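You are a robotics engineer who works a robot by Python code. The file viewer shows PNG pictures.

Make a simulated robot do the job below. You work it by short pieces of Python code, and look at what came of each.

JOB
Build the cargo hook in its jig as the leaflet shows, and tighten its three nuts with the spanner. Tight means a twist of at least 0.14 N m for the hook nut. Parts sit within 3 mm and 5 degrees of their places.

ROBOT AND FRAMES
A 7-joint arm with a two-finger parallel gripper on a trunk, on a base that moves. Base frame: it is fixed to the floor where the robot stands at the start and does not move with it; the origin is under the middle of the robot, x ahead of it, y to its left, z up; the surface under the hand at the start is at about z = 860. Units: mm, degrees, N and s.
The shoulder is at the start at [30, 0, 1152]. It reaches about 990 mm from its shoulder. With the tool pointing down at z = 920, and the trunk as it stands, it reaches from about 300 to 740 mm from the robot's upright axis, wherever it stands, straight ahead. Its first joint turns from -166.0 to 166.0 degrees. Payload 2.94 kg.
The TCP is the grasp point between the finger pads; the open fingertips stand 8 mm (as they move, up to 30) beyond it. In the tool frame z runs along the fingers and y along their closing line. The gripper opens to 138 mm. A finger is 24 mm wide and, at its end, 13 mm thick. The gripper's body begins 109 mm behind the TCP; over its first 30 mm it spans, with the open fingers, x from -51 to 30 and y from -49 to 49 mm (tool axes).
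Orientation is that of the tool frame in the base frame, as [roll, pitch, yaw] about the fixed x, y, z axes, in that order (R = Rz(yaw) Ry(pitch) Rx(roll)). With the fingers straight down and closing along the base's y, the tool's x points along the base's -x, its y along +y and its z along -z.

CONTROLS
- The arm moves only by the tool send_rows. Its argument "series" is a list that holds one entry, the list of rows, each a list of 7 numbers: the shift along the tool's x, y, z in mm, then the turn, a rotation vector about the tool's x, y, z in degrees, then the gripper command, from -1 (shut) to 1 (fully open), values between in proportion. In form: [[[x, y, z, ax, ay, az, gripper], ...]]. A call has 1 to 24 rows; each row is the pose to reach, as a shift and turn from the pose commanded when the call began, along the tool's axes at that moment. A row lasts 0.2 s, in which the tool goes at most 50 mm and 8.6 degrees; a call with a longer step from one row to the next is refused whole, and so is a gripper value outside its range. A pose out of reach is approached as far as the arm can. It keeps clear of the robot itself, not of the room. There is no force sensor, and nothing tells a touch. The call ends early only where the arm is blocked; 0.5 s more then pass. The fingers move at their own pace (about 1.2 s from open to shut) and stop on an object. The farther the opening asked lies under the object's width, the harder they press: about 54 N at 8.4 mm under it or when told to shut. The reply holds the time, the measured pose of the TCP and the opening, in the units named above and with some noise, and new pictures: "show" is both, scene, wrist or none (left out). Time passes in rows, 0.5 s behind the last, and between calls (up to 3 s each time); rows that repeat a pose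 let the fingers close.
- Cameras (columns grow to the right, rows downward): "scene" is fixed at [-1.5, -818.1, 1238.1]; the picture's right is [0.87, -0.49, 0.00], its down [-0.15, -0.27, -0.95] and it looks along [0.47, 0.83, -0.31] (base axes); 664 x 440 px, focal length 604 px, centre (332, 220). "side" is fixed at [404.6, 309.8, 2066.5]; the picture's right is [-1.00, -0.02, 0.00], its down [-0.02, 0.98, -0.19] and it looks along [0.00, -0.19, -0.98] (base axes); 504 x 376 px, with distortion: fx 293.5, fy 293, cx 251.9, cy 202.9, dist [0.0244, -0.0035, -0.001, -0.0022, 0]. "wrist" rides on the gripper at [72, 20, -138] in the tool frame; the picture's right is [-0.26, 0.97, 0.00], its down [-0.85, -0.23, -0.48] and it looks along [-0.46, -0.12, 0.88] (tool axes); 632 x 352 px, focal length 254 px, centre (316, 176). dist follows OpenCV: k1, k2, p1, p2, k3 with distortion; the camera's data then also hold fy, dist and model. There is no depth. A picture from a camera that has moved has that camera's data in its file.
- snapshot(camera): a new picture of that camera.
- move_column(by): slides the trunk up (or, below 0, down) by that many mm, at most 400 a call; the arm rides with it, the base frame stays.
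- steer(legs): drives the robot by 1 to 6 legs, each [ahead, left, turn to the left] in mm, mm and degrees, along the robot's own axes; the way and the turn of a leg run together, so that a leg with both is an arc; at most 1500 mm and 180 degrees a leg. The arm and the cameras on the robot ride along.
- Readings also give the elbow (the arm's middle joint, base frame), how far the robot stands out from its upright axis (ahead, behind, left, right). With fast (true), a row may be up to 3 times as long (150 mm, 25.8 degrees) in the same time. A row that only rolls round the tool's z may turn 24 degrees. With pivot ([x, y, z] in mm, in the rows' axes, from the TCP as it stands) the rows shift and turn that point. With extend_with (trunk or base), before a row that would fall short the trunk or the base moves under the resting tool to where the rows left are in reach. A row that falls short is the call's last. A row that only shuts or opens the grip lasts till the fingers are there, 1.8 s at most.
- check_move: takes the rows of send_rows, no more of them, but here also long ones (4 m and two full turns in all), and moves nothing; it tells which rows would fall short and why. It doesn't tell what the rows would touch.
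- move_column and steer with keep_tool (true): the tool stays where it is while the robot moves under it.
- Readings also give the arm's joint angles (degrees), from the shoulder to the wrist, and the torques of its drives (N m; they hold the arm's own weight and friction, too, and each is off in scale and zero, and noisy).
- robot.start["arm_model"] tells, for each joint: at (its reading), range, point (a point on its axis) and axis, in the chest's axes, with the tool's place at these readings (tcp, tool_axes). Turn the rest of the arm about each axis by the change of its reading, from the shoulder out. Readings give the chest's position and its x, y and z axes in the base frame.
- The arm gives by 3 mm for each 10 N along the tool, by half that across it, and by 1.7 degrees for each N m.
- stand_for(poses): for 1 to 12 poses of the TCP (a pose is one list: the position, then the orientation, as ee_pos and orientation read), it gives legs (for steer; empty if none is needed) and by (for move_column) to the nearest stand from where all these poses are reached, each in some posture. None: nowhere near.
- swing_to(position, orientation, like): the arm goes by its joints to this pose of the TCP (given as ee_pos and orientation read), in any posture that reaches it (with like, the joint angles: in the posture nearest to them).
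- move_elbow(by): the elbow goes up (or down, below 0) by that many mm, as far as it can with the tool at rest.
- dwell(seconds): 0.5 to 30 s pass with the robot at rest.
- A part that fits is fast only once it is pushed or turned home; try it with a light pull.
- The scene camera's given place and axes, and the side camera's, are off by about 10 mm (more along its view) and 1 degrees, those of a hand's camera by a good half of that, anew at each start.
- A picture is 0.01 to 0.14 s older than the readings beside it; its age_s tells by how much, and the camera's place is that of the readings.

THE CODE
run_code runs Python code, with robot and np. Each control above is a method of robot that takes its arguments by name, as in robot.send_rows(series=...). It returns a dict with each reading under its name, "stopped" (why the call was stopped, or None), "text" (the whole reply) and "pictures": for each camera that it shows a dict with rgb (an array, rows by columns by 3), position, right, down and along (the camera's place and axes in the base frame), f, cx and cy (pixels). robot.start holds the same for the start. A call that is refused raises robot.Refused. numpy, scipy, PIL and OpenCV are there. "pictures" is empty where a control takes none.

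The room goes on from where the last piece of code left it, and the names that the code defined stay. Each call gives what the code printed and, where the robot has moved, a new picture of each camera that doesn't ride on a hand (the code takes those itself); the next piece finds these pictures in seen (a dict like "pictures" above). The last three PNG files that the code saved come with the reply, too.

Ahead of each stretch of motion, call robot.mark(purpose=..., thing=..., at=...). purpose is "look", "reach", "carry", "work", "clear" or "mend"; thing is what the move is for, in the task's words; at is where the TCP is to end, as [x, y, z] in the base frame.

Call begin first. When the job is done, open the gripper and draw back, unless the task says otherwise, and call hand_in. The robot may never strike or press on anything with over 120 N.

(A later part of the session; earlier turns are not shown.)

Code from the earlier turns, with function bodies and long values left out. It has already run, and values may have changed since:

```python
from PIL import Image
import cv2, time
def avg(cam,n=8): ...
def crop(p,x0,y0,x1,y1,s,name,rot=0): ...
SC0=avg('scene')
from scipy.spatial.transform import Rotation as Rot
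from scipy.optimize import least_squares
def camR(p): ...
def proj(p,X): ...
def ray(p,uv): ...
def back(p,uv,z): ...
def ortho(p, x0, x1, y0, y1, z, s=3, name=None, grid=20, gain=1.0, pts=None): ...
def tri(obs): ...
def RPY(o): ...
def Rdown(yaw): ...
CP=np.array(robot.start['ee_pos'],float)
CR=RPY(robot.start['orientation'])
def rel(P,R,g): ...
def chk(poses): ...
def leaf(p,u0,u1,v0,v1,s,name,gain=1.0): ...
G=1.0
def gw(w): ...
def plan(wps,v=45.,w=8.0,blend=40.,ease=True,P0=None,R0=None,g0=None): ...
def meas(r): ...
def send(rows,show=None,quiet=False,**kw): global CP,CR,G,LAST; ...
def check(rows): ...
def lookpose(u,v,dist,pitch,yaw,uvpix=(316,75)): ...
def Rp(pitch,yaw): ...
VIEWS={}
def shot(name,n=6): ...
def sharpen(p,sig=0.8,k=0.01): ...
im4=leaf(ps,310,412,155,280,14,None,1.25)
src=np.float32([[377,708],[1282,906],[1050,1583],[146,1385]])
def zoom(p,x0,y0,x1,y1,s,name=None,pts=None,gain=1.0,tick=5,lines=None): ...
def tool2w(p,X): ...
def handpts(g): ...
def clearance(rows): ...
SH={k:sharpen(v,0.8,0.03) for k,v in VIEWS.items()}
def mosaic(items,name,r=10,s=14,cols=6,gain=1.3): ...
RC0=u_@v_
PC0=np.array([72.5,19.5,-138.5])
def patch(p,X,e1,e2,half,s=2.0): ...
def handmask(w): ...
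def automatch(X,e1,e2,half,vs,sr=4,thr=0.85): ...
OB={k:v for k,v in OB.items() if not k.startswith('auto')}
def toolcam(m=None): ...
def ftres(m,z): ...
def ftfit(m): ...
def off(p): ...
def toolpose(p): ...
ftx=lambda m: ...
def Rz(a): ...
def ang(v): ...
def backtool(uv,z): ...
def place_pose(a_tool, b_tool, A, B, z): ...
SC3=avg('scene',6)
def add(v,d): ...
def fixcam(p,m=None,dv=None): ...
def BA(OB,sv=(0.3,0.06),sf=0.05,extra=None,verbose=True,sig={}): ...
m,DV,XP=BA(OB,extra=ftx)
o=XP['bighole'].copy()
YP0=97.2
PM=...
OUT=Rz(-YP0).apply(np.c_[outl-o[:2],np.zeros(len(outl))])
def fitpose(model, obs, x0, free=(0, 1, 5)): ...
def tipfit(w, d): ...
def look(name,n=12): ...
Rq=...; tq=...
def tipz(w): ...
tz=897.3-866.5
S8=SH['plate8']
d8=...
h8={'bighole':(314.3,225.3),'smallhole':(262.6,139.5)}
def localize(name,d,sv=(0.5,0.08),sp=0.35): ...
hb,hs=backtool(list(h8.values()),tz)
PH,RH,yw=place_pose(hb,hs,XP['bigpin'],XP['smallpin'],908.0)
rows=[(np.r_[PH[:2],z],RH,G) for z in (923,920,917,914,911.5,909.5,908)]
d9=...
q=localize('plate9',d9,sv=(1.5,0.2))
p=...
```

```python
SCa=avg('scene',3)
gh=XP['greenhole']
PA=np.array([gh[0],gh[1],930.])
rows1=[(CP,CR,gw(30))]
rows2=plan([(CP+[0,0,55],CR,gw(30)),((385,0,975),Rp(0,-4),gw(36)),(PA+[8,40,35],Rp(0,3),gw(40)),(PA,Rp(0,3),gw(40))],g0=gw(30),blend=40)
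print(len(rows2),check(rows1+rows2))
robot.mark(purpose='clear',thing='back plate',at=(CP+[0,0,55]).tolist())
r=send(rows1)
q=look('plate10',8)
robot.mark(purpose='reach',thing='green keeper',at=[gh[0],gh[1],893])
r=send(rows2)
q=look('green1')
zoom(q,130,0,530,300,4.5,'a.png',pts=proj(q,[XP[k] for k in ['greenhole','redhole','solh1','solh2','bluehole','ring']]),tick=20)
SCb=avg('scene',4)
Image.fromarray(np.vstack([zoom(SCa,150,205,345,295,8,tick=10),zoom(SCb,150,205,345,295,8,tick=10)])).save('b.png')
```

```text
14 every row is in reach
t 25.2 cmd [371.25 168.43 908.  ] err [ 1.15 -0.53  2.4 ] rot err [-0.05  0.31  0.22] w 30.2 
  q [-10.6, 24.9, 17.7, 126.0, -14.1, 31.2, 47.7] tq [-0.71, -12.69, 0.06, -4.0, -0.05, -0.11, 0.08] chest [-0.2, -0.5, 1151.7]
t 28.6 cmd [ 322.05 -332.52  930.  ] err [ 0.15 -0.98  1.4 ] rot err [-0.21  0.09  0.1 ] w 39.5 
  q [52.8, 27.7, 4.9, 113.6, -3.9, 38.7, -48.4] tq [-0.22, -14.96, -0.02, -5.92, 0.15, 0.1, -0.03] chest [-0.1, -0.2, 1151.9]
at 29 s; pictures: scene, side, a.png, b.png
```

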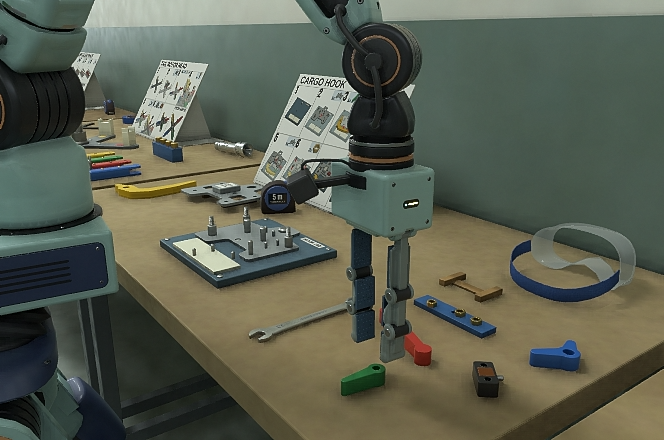

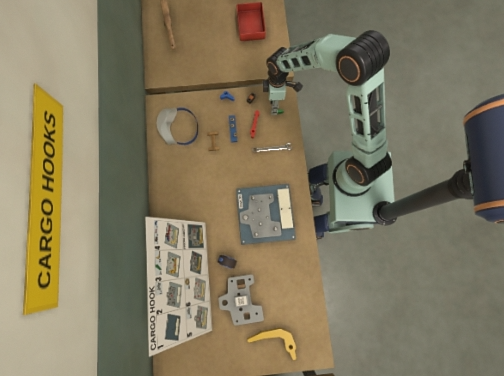

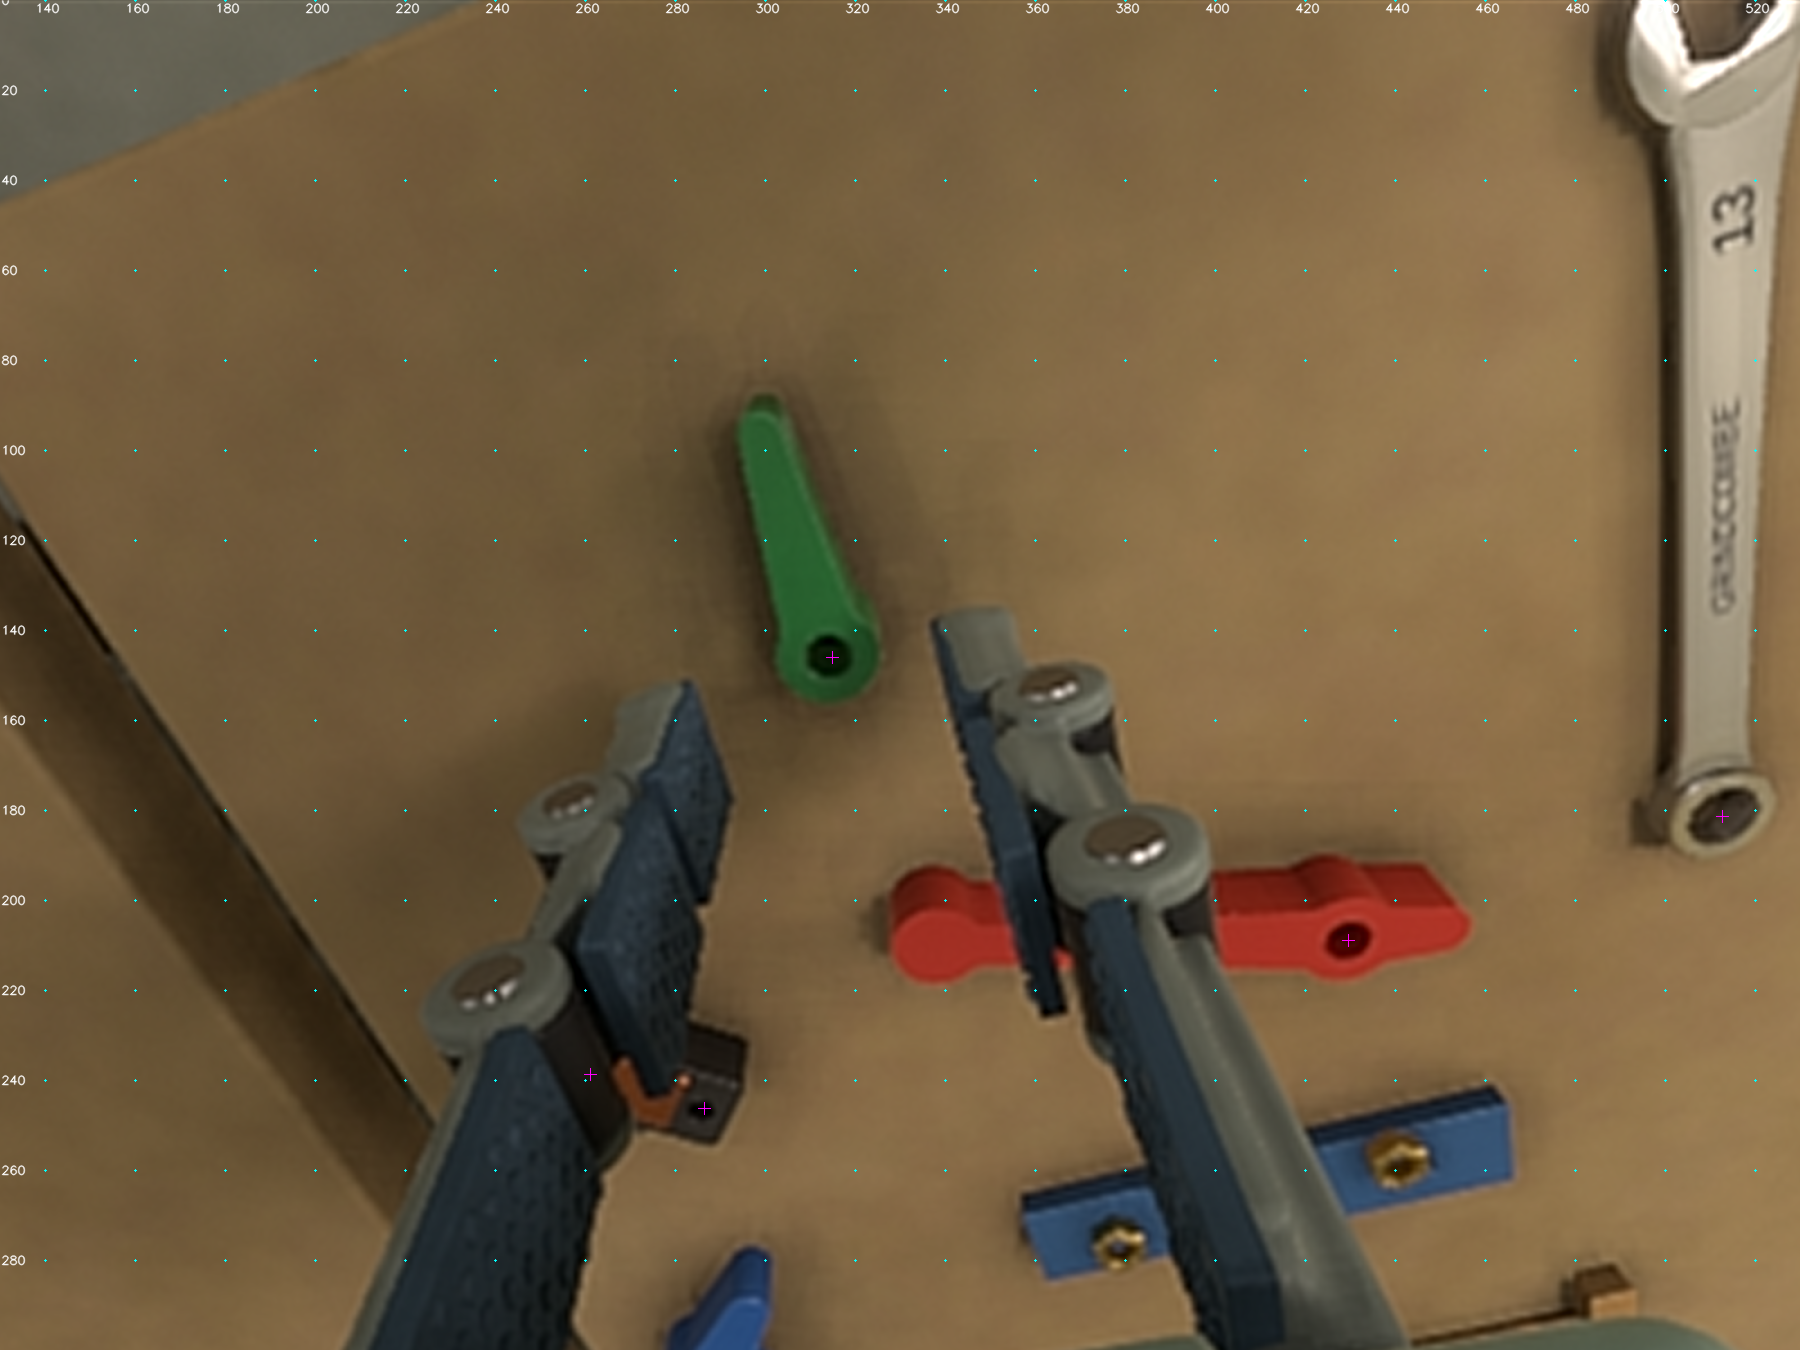

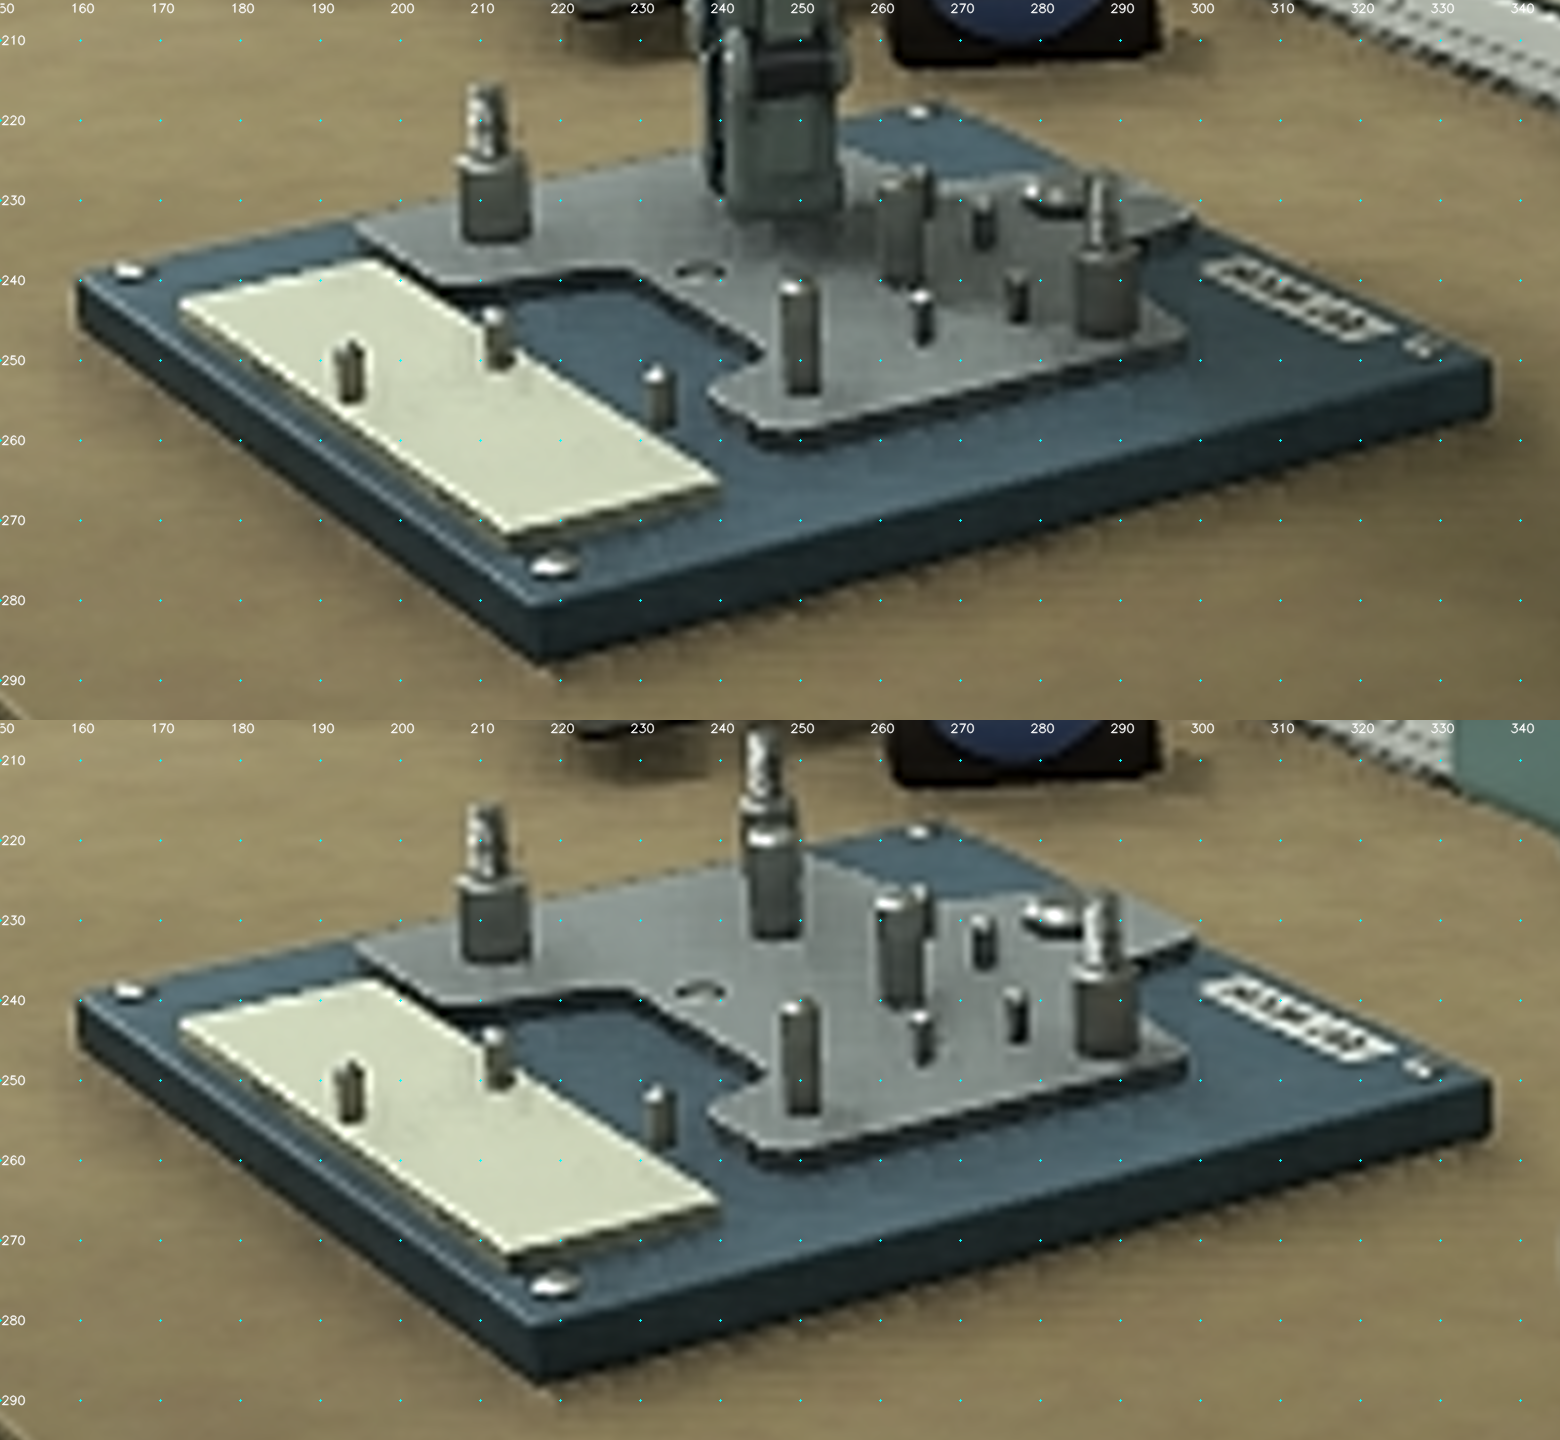

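```python
S10=SH['plate10']; G1=SH['green1']
d10={'padpin1':(165.0,87.5),'keeppin':(124.3,140.6),'padpin2':(122.5,36.3),'padFR':(101.5,152.0),'padFL':(279.0,25.0),'jcFL':(437.3,192.7),'scFL':(422.7,189.7),'smallpin':(262.5,139.4),'bigpin':(314,230.3),
 'P_smallhole':(262.6,139.5),'P_hookstud':(298.5,78.8),'P_studL':(382.7,176.6),'P_greenpost':(149.3,183.8),'P_redpost':(246.6,206.8),'P_bluepost':(314,173),'P_studR':(205.8,258.7),'P_g2':(203.8,201.5),'P_g1':(222.4,221.6)}
mosaic([(S10,uv,k) for k,uv in d10.items()],'a.png',r=11,s=14,cols=6,gain=1.3)
zoom(SCb,195,198,305,265,16,'b.png',tick=5)
# leaflet panel 4 -> top view in jig axes
JY=np.mean([ang(XP['jcFL']-XP['jcFR'])-90,ang(XP['scFR']-XP['scNR']),ang(XP['scFL']-XP['scNL']),ang(XP['scFL']-XP['scFR'])-90,ang(XP['padFL']-XP['padFR'])-90]); print(JY)
def toj(X): return Rz(-JY).apply(np.array(X)-XP['bigpin']*[1,1,0])
for k in ['scFL','scFR','scNR','scNL','smallpin','padpin1','padpin2','keeppin','padFR','padFL','padNR','padNL']: print(k,toj(XP[k]))
dst=np.array([toj(XP[k])[:2] for k in ['scFL','scFR','scNR','scNL']])
Aff=np.linalg.lstsq(np.c_[dst,np.ones(4)],src,rcond=None)[0]; print(np.c_[dst,np.ones(4)]@Aff-src)
s=6; a=np.arange(60,-210,-1/s); b=np.arange(125,-135,-1/s); A_,B_=np.meshgrid(a,b,indexing='ij')
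uv=(np.stack([A_,B_,np.ones_like(A_)],-1)@Aff).astype(np.float32)
TOP4=cv2.remap(im4,uv[...,0],uv[...,1],cv2.INTER_CUBIC); t=TOP4.copy()
for x in range(-200,60,10):
    for y in range(-130,125,10): cv2.circle(t,(int((125-y)*s),int((60-x)*s)),1,(0,255,255),-1)
for x in range(-200,60,20): cv2.putText(t,str(x),(0,int((60-x)*s)+4),0,0.5,(0,0,0),1,cv2.LINE_AA)
for y in range(-120,125,20): cv2.putText(t,str(y),(int((125-y)*s)-10,14),0,0.5,(0,0,0),1,cv2.LINE_AA)
Image.fromarray(t).save('c.png')
```

```text
6.712005748306564
scFL [ 16.57  97.62 874.98]
scFR [  16.77 -114.28  875.52]
scNR [-185.01 -113.71  874.92]
scNL [-185.15   97.83  874.99]
smallpin [-89.61   8.54 878.67]
padpin1 [-151.23  -19.19  891.5 ]
padpin2 [-184.18  -19.48  891.19]
keeppin [-139.87  -69.9   891.67]
padFR [-143.34 -103.26  878.8 ]
padFL [-143.55   60.35  880.24]
padNR [-190.21 -103.84  878.83]
padNL [-189.7    61.83  878.54]
[[-0.15 -0.04]
 [ 0.15  0.04]
 [-0.15 -0.04]
 [ 0.15  0.04]]
at 29 s; pictures: a.png, b.png, c.png
```

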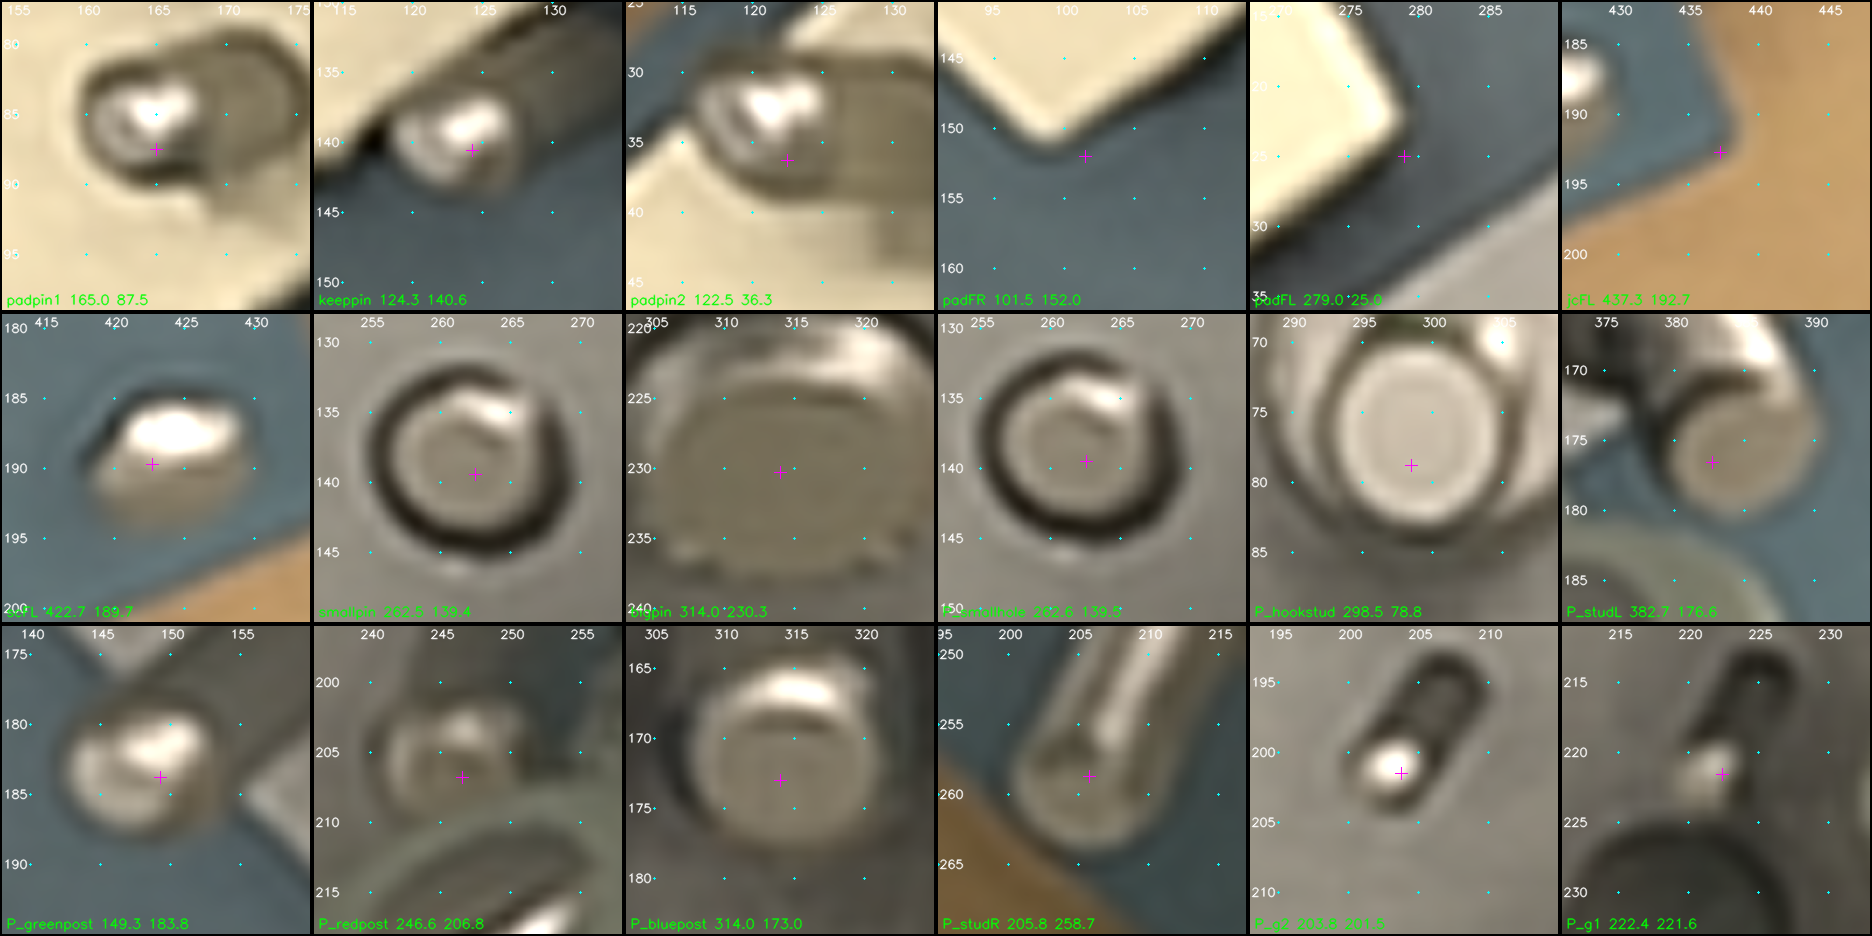

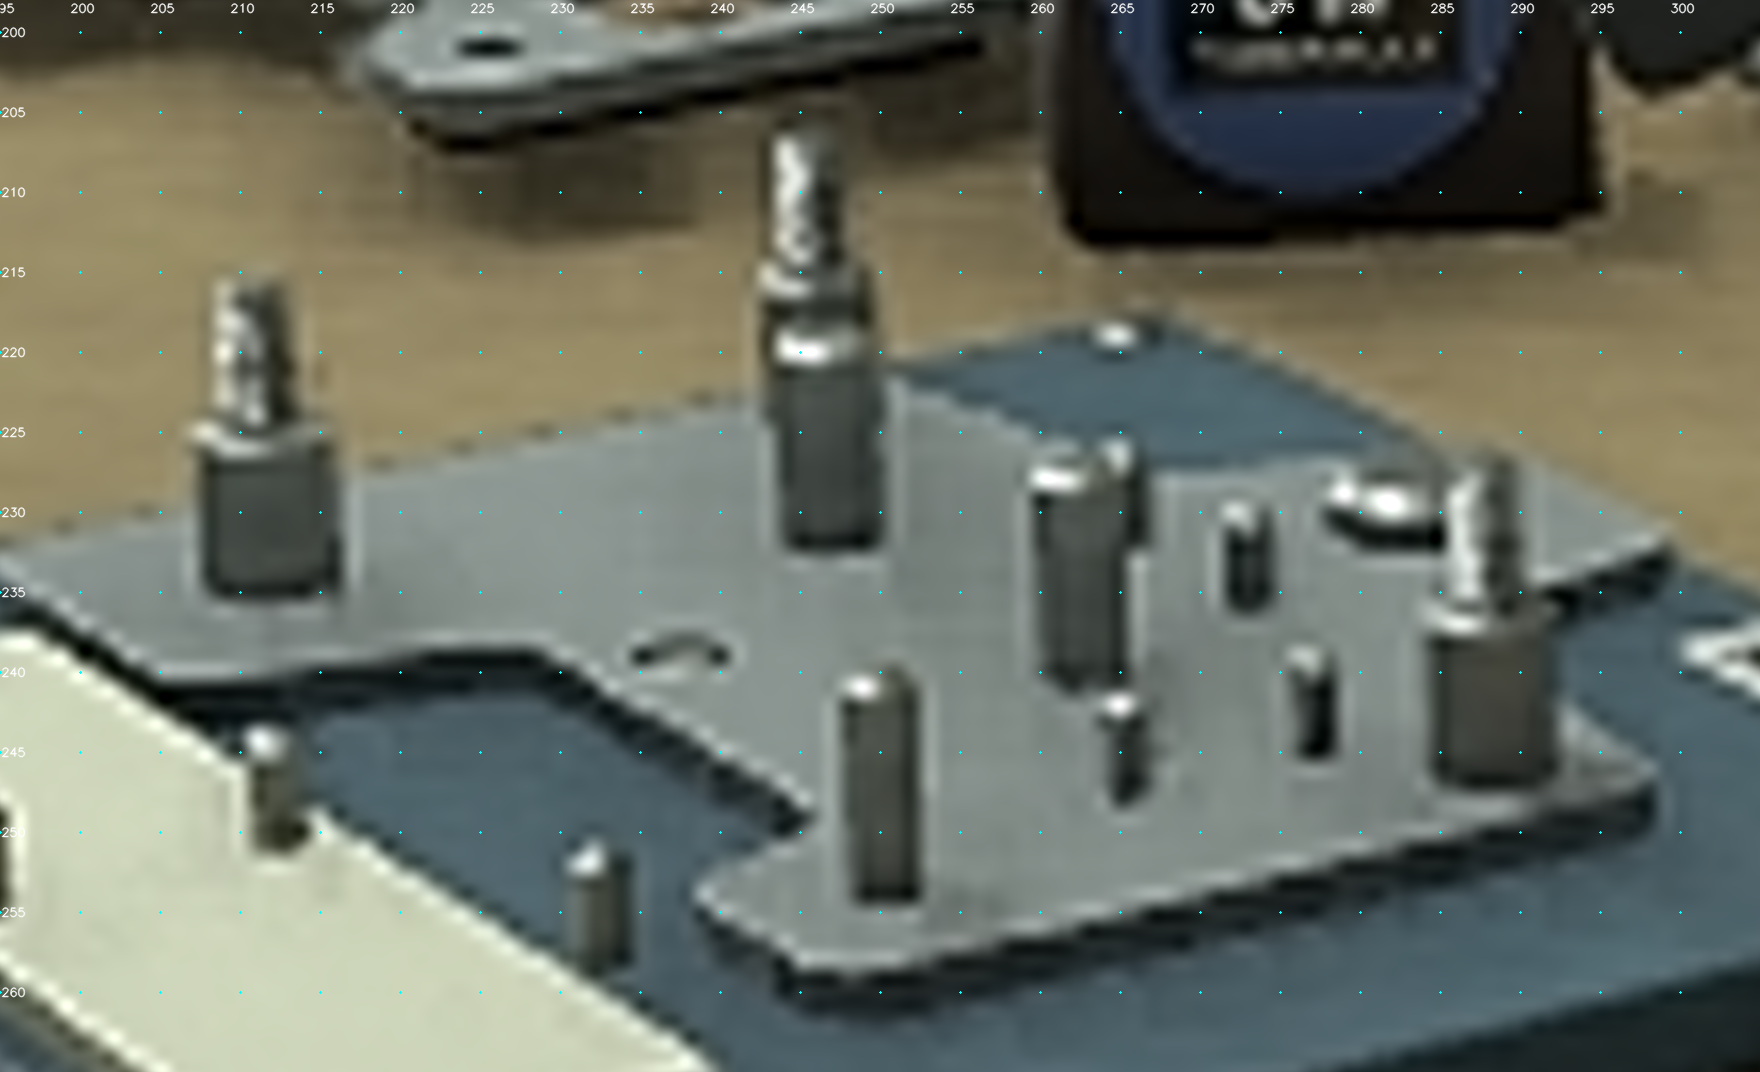

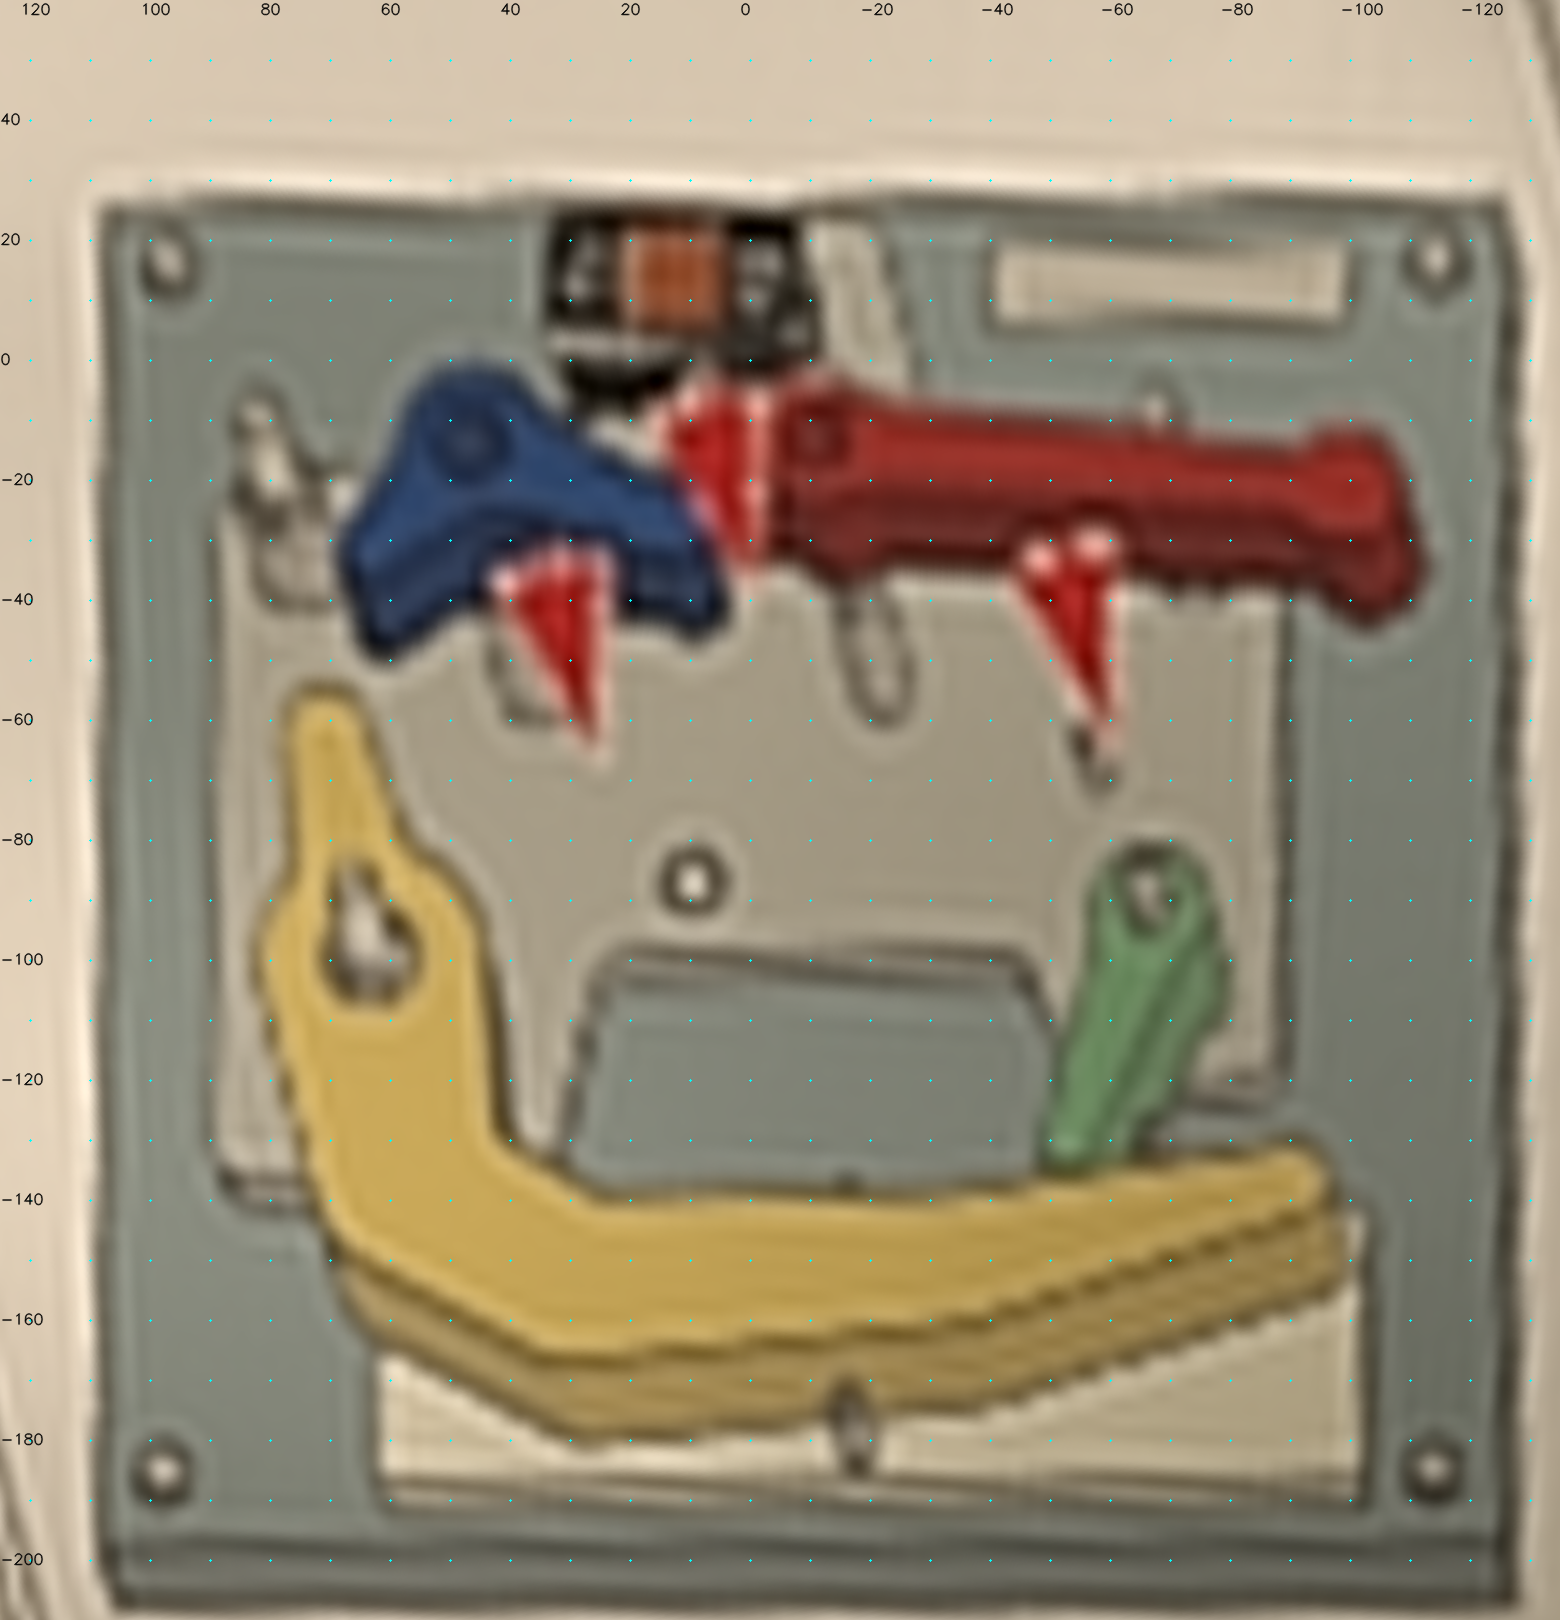

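```python
add('plate8',d8); add('plate9',d9)
add('plate10',{'padpin1':(163.5,85.7),'keeppin':(122.6,139.5),'padpin2':(120.6,33.6),'padFR':(99.0,151.5),'padFL':(279.2,22.2),'jcFL':(438.6,192.2),'scFL':(423.9,189.2),'smallpin':(261.7,138.9),'bigpin':(314.5,230.3),
 'P_smallhole':(262.0,138.4),'P_hookstud':(298.8,76.6),'P_studL':(384.3,176.0),'P_greenpost':(147.2,183.4),'P_redpost':(245.5,206.7),'P_bluepost':(314.5,173.0),'P_studR':(205.0,259.6),'P_g2':(202.8,201.7),'P_g1':(221.7,221.7)})
add('plate9',{'P_smallhole':(262.6,139.5),'P_hookstud':(298.5,78.8),'P_studL':(382.7,176.6),'P_greenpost':(149.0,184.2),'P_redpost':(246.3,207.0),'P_studR':(205.8,258.7)})
add('scene',{'P_smallhole':(237.6,238.9),'P_hookstud':(210.7,215.7),'P_studL':(245.3,206.3),'P_greenpost':(249.9,240.2),'P_redpost':(262.3,227.0),'P_bluepost':(246.7,218.8),'P_studR':(287.9,226.9),'P_g2':(265.3,241.6),'P_g1':(277.0,238.8)})
add('green1',{'greenhole':(314.2,145.6),'redhole':(429.7,208.9),'solh1':(286.0,246.6),'ring':(512.5,180.8),'nut1':(440.7,258.3),'nut3':(378.7,277.7)})
m,DV2,XP=BA(OB,extra=ftx,sv=(0.45,0.07)); MOUNT=m.copy(); DV.update(DV2); print(ftfit(m))
for k in XP:
    if k.startswith('P_'): print(k,XP[k],toj(XP[k]),PM[k[2:]])
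for k in ['bigpin','smallpin','jcFL','jcFR','padFR','padFL','padNR','greenhole','redhole','bighole','smallhole']: print(k,XP[k])
q=fixcam(SH['green1'],None,DV['green1'])
ortho(q,260,345,-365,-300,877.5,14,'a.png',grid=5,gain=1.3)
```

```text
mount [ 6.03  1.5  -8.67 -0.19 -0.45 -0.44 -0.01] +- [0.38 0.28 0.8  0.07 0.07 0.05 0.05] chi2 152 dof 248
green1 [ 0.23  0.24 -0.09  0.03 -0.01 -0.01] rms px 0.17 6 []
jig1 [-0.38  0.39  0.42  0.04 -0.04 -0.01] rms px 0.15 25 []
leaf1 [ 0.05 -0.   -0.14  0.    0.    0.  ] rms px 0.07 6 []
plate1 [ 0.07 -0.11 -0.25  0.    0.02  0.04] rms px 0.23 18 []
plate10 [ 0.05  0.03 -0.21  0.02  0.02  0.04] rms px 0.17 18 []
plate2 [ 0.05 -0.29 -0.09 -0.03 -0.02  0.03] rms px 0.18 9 []
plate4 [-0.09  0.01  0.22 -0.04  0.05 -0.04] rms px 0.28 8 []
plate8 [-0.16 -0.22  0.01  0.01 -0.   -0.06] rms px 0.11 8 []
plate9 [ 0.08  0.04  0.18 -0.04 -0.02 -0.01] rms px 0.13 14 []
scene [ -2.5    1.95 -10.18   0.65  -0.26   0.09] rms px 0.19 41 [('bigpin', [0.1, -0.8])]
side [-2.71  3.41 -2.63 -0.1  -0.03 -0.11] rms px 0.18 14 []
start [ 0.09 -0.08 -0.   -0.01 -0.03  0.  ] rms px 0.21 25 []
[12.1   0.56  6.54 23.15]
P_smallhole [342.2  139.45 879.42] [-89.83   8.65 879.42] [-89.58   7.64  -0.01]
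P_hookstud [311.2  186.11 914.29] [-115.17   58.61  914.29] [-115.68   57.51   34.36]
P_studL [386.39 210.28 915.09] [-37.67  73.83 915.09] [-36.82  72.41  34.31]
P_greenpost [333.12  58.04 903.17] [-108.37  -71.14  903.17] [-107.46  -72.34   23.32]
P_redpost [377.51 110.79 903.69] [-58.11 -23.95 903.69] [-57.07 -24.33  23.28]
P_bluepost [371.95 168.34 904.09] [-56.91  33.86 904.09] [-57.2   33.9   23.83]
P_studR [402.92  61.35 913.41] [-38.66 -76.02 913.41] [-36.49 -75.51  34.35]
P_g2 [366.85  74.25 889.95] [-72.97 -58.98 889.95] [-72.21 -60.3   10.42]
P_g1 [389.56  76.87 890.24] [-50.12 -59.04 890.24] [-48.98 -60.08  10.63]
bigpin [432.43 141.36 885.44]
smallpin [342.43 139.07 878.48]
jcFL [446.94 251.15 873.09]
jcFR [474.39  20.38 873.16]
padFR [301.92  21.65 878.75]
padFL [282.31 184.74 879.42]
padNR [255.96  15.86 878.41]
greenhole [ 321.81 -332.73  877.39]
redhole [ 408.51 -236.71  878.22]
bighole [694.96  64.21 866.3 ]
smallhole [698.59 -25.64 866.39]
at 29 s; pictures: a.png
```

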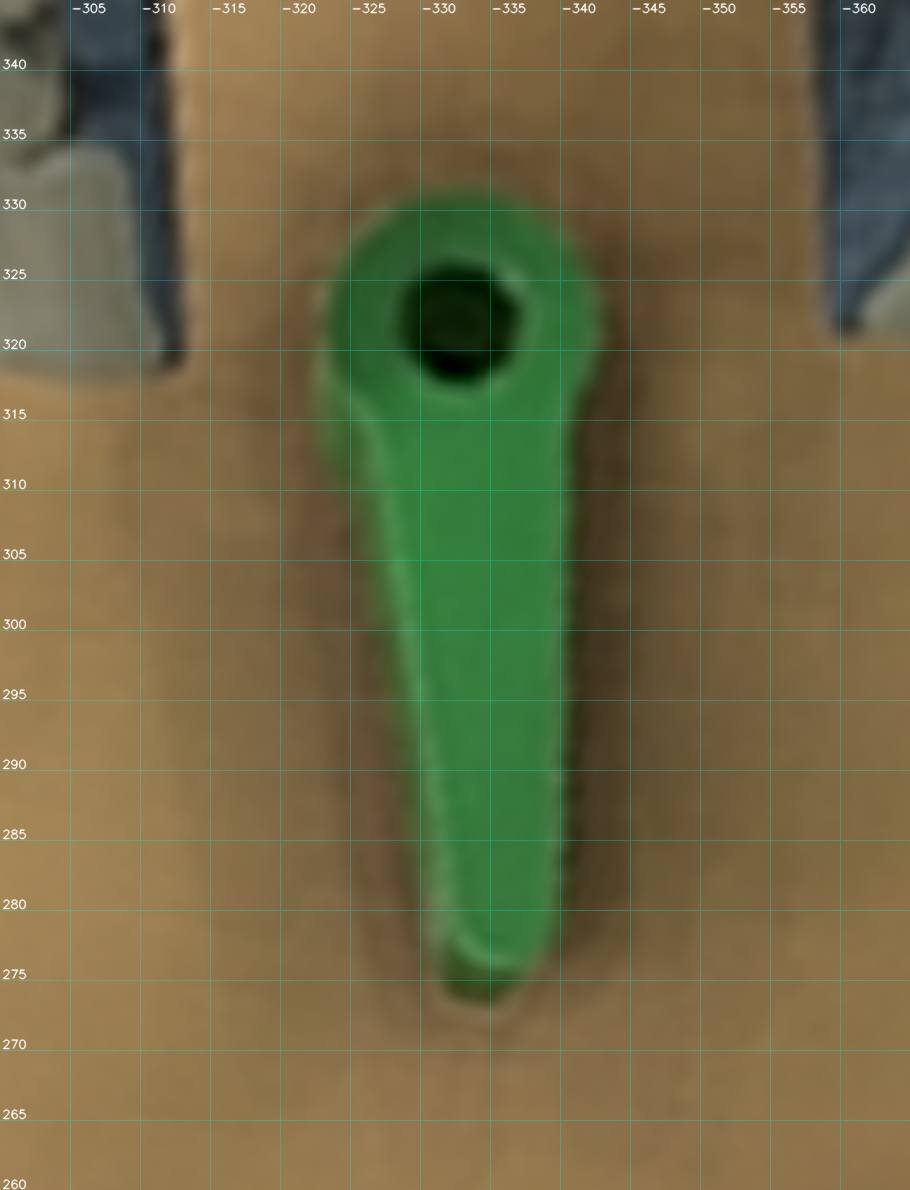

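```python
def zprof(p,A,B,z0,z1):
    zs=np.arange(z0,z1,0.25); t=np.linspace(0,1,120)
    X=np.array([[*(np.array(A[:2])*(1-a)+np.array(B[:2])*a),z] for z in zs for a in t])
    uv=proj(p,X).astype(np.float32); g=p['rgb'].astype(np.float32).mean(2)
    return zs,cv2.remap(g,uv[:,0].reshape(len(zs),-1),uv[:,1].reshape(len(zs),-1),cv2.INTER_LINEAR).mean(1)
def plot(curves,name,W=1000,H=500):
    im=np.full((H,W,3),255,np.uint8); xs=np.concatenate([c[0] for c in curves]); ys=np.concatenate([c[1] for c in curves])
    x0,x1,y0,y1=xs.min(),xs.max(),ys.min(),ys.max()+1e-9
    st=10**np.floor(np.log10((x1-x0)/3))
    for x in np.arange(np.ceil(x0/st)*st,x1,st):
        c=int((x-x0)/(x1-x0)*(W-1)); cv2.line(im,(c,0),(c,H),(220,220,220),1); cv2.putText(im,'%g'%round(x,4),(c+2,H-4),0,0.4,(0,0,0),1)
    cols=[(200,0,0),(0,140,0),(0,0,220),(200,120,0),(150,0,150),(0,150,150)]
    for i,c in enumerate(curves):
        cv2.polylines(im,[np.stack([(c[0]-x0)/(x1-x0)*(W-1),(H-20)-(c[1]-y0)/(y1-y0)*(H-30)],1).round().astype(np.int32)],False,cols[i%6],1,cv2.LINE_AA)
        if len(c)>2: cv2.putText(im,c[2],(5,15+15*i),0,0.5,cols[i%6],1,cv2.LINE_AA)
    cv2.putText(im,'y %.3g..%.3g'%(y0,y1),(W-170,15),0,0.5,(0,0,0),1); Image.fromarray(im).save(name)
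xj,(Rj,tj)=fitpose(PM,[(fixcam(SH['plate10'],None,DV['plate10']),{k[2:]:OB[k]['plate10'] for k in OB if k.startswith('P_')}),(fixcam(SCb),{k[2:]:OB[k]['scene'] for k in OB if k.startswith('P_')})],[432,141,879,0,0,6],free=range(6))
cs=[]
Ra,ta=Rz(YP0),o
e=(OUT[11]*0.85+OUT[0]*0.15,OUT[11]*0.15+OUT[0]*0.85); n_=(OUT[2]*0.85+OUT[3]*0.15,OUT[2]*0.15+OUT[3]*0.85)
zs,v=zprof(fixcam(SCb),Rj.apply(e[0])+tj,Rj.apply(e[1])+tj,868,886); cs.append((zs-879.6,v,'on jig side'))
zs,v=zprof(fixcam(SCb),Rj.apply(n_[0])+tj,Rj.apply(n_[1])+tj,868,886); cs.append((zs-879.6,v,'on jig notch'))
zs,v=zprof(fixcam(SC3),Rq.apply(n_[0])+tq,Rq.apply(n_[1])+tq,855,873); cs.append((zs-866.4,v,'bench notch'))
zs,v=zprof(fixcam(SC0),Ra.apply(n_[0])+ta,Ra.apply(n_[1])+ta,855,873); cs.append((zs-866.4,v,'bench notch 0'))
zs,v=zprof(fixcam(SCb),XP['padFR']*0.9+XP['padNR']*0.1,XP['padFR']*0.3+XP['padNR']*0.7,868,886); cs.append((zs-879.6,v,'pad'))
plot(cs,'a.png')
zs,v=zprof(fixcam(SCb),XP['jcFR']*0.9+XP['jcNR']*0.1,XP['jcFR']*0.1+XP['jcNR']*0.9,855,880); plot([(zs,v,'jig')],'b.png')
```

```text
pose [431.95 141.49 879.7    0.38   0.21   6.11] rms 0.59
at 29 s; pictures: a.png, b.png
```

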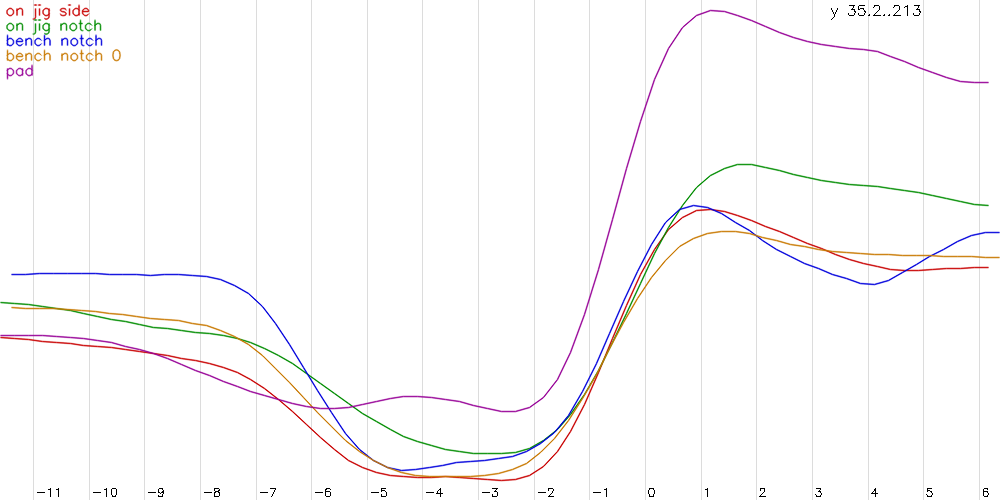

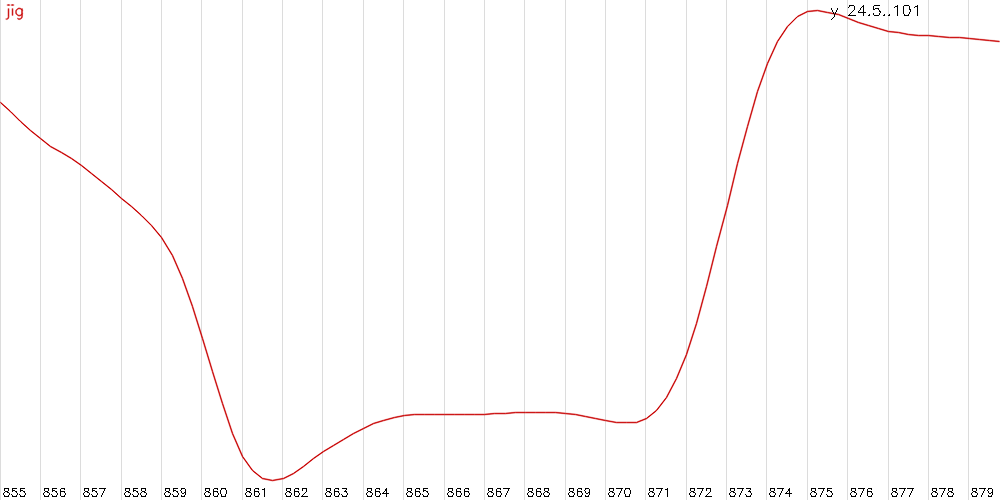

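```python
gh=XP['greenhole']; RG=Rp(0,3.5)
d=fixcam(SH['green1'],None,DV['green1'])['tP']-CP; print(d)
PG=np.r_[gh[:2],892.5]+RG.apply([2,0,0])-d*[0.7,0.7,0.5]
robot.mark(purpose='reach',thing='green keeper',at=PG.tolist())
r=send(plan([(PG,RG,gw(32))],v=18)+[(PG,RG,gw(32)),(PG,RG,gw(8))])
q=look('green2',10)
zoom(q,240,70,400,220,8,'a.png',pts=proj(q,[gh]),tick=10,gain=1.3)
```

```text
[-0.05 -0.45  0.95]
t 30.5 cmd [ 319.86 -332.53  892.03] err [ 0.54 -0.77  0.97] rot err [0.08 0.31 0.1 ] w 20.0 
  q [52.6, 32.4, 4.5, 114.2, -4.5, 33.7, -48.6] tq [-0.28, -16.13, -0.09, -5.32, 0.05, 0.05, 0.0] chest [0.0, -0.4, 1151.9]
at 31 s; pictures: scene, side, a.png
```

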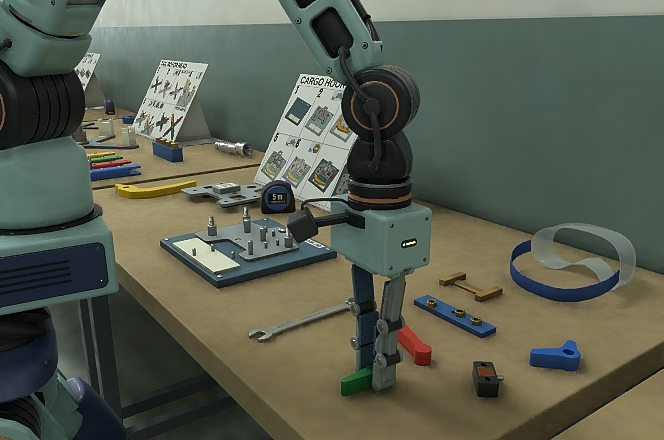

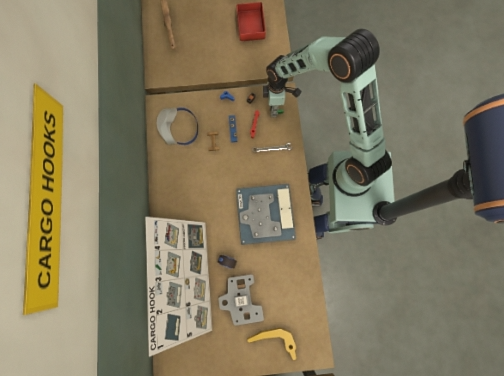

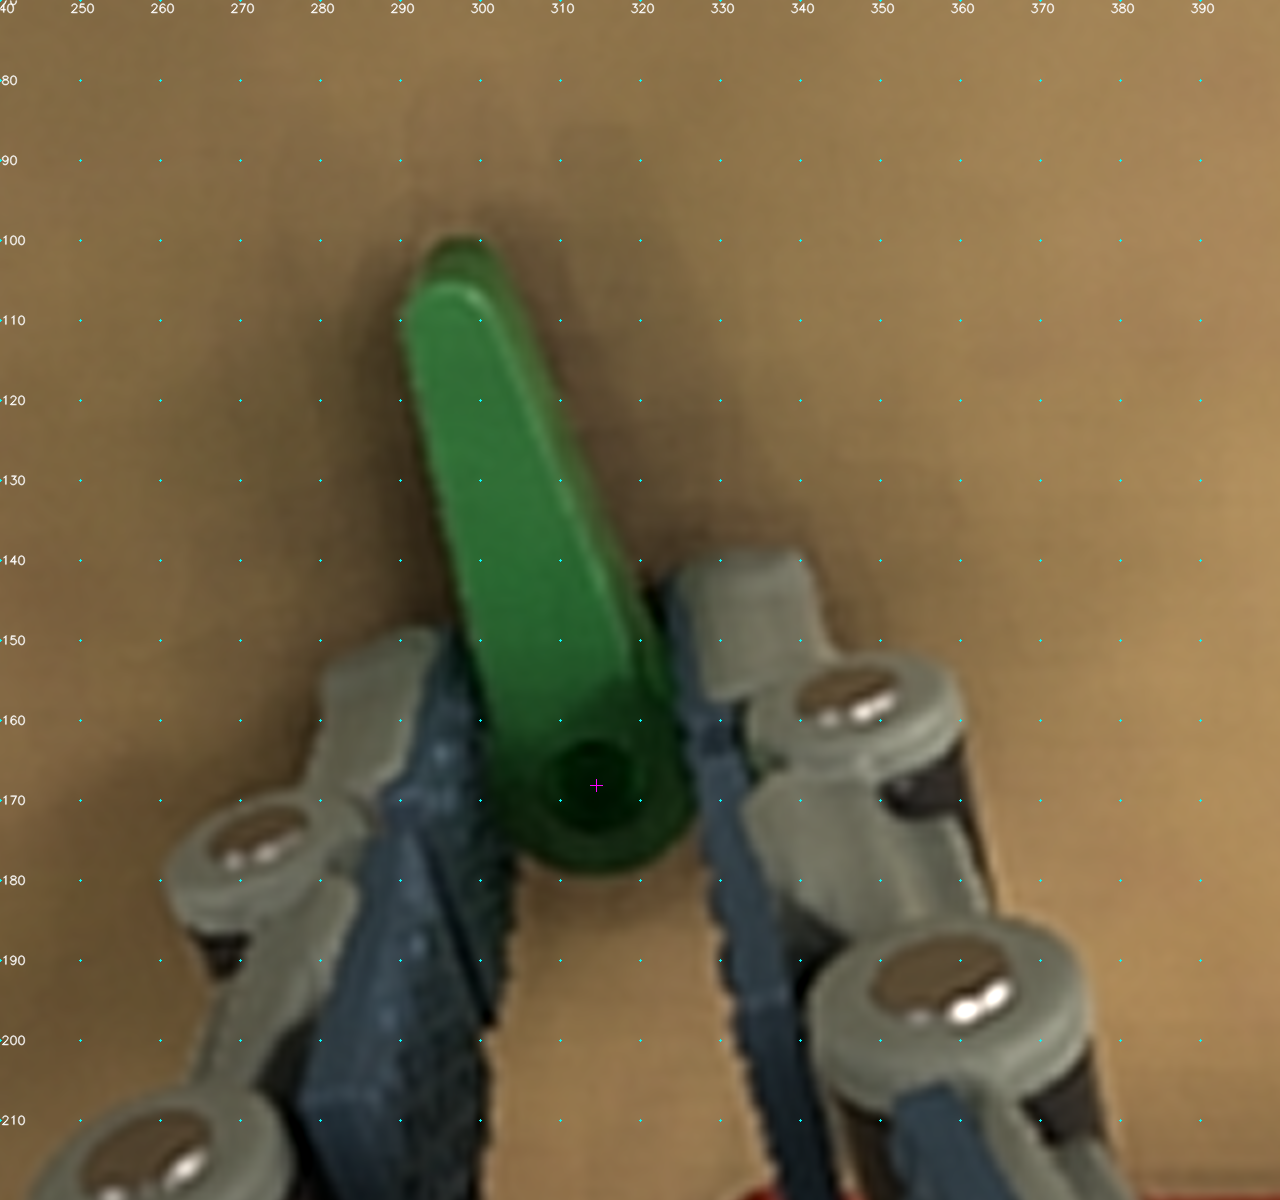

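```python
def arc(c,r,a0=0,a1=360,n=40): 
    t=np.radians(np.linspace(a0,a1,n)); return np.c_[c[0]+r*np.cos(t),c[1]+r*np.sin(t)]
GREEN=[np.vstack([arc((0,0),10,47,313),arc((42.2,0),3.8,-86,86),arc((0,0),10,47,47,1)]),arc((0,0),4.35)]
def rot2(P,a,t=(0,0)): 
    c,s_=np.cos(np.radians(a)),np.sin(np.radians(a)); return np.array(P)[:,:2]@np.array([[c,s_],[-s_,c]])+np.array(t)[:2]
def overlay_top(curves,x0,x1,y0,y1,sc=2):
    s=6; c=TOP4[int((60-x1)*s):int((60-x0)*s),int((125-y1)*s):int((125-y0)*s)]
    c=cv2.resize(c,None,fx=sc,fy=sc,interpolation=cv2.INTER_CUBIC)
    for P in curves:
        cv2.polylines(c,[np.round(np.c_[(y1-P[:,1])*s*sc,(x1-P[:,0])*s*sc]*16).astype(np.int32)],False,(255,255,255),1,cv2.LINE_AA,4)
    return c
Image.fromarray(np.hstack([overlay_top([rot2(P,a,(-91,-66.5)) for P in GREEN],-145,-75,-85,-40,2) for a in (160,163,166)])).save('a.png')
q5=fixcam(SH['plate5']); leaf(q5,305,425,5,125,12,'b.png',1.3)
```

```text
at 31 s; pictures: a.png, b.png
```

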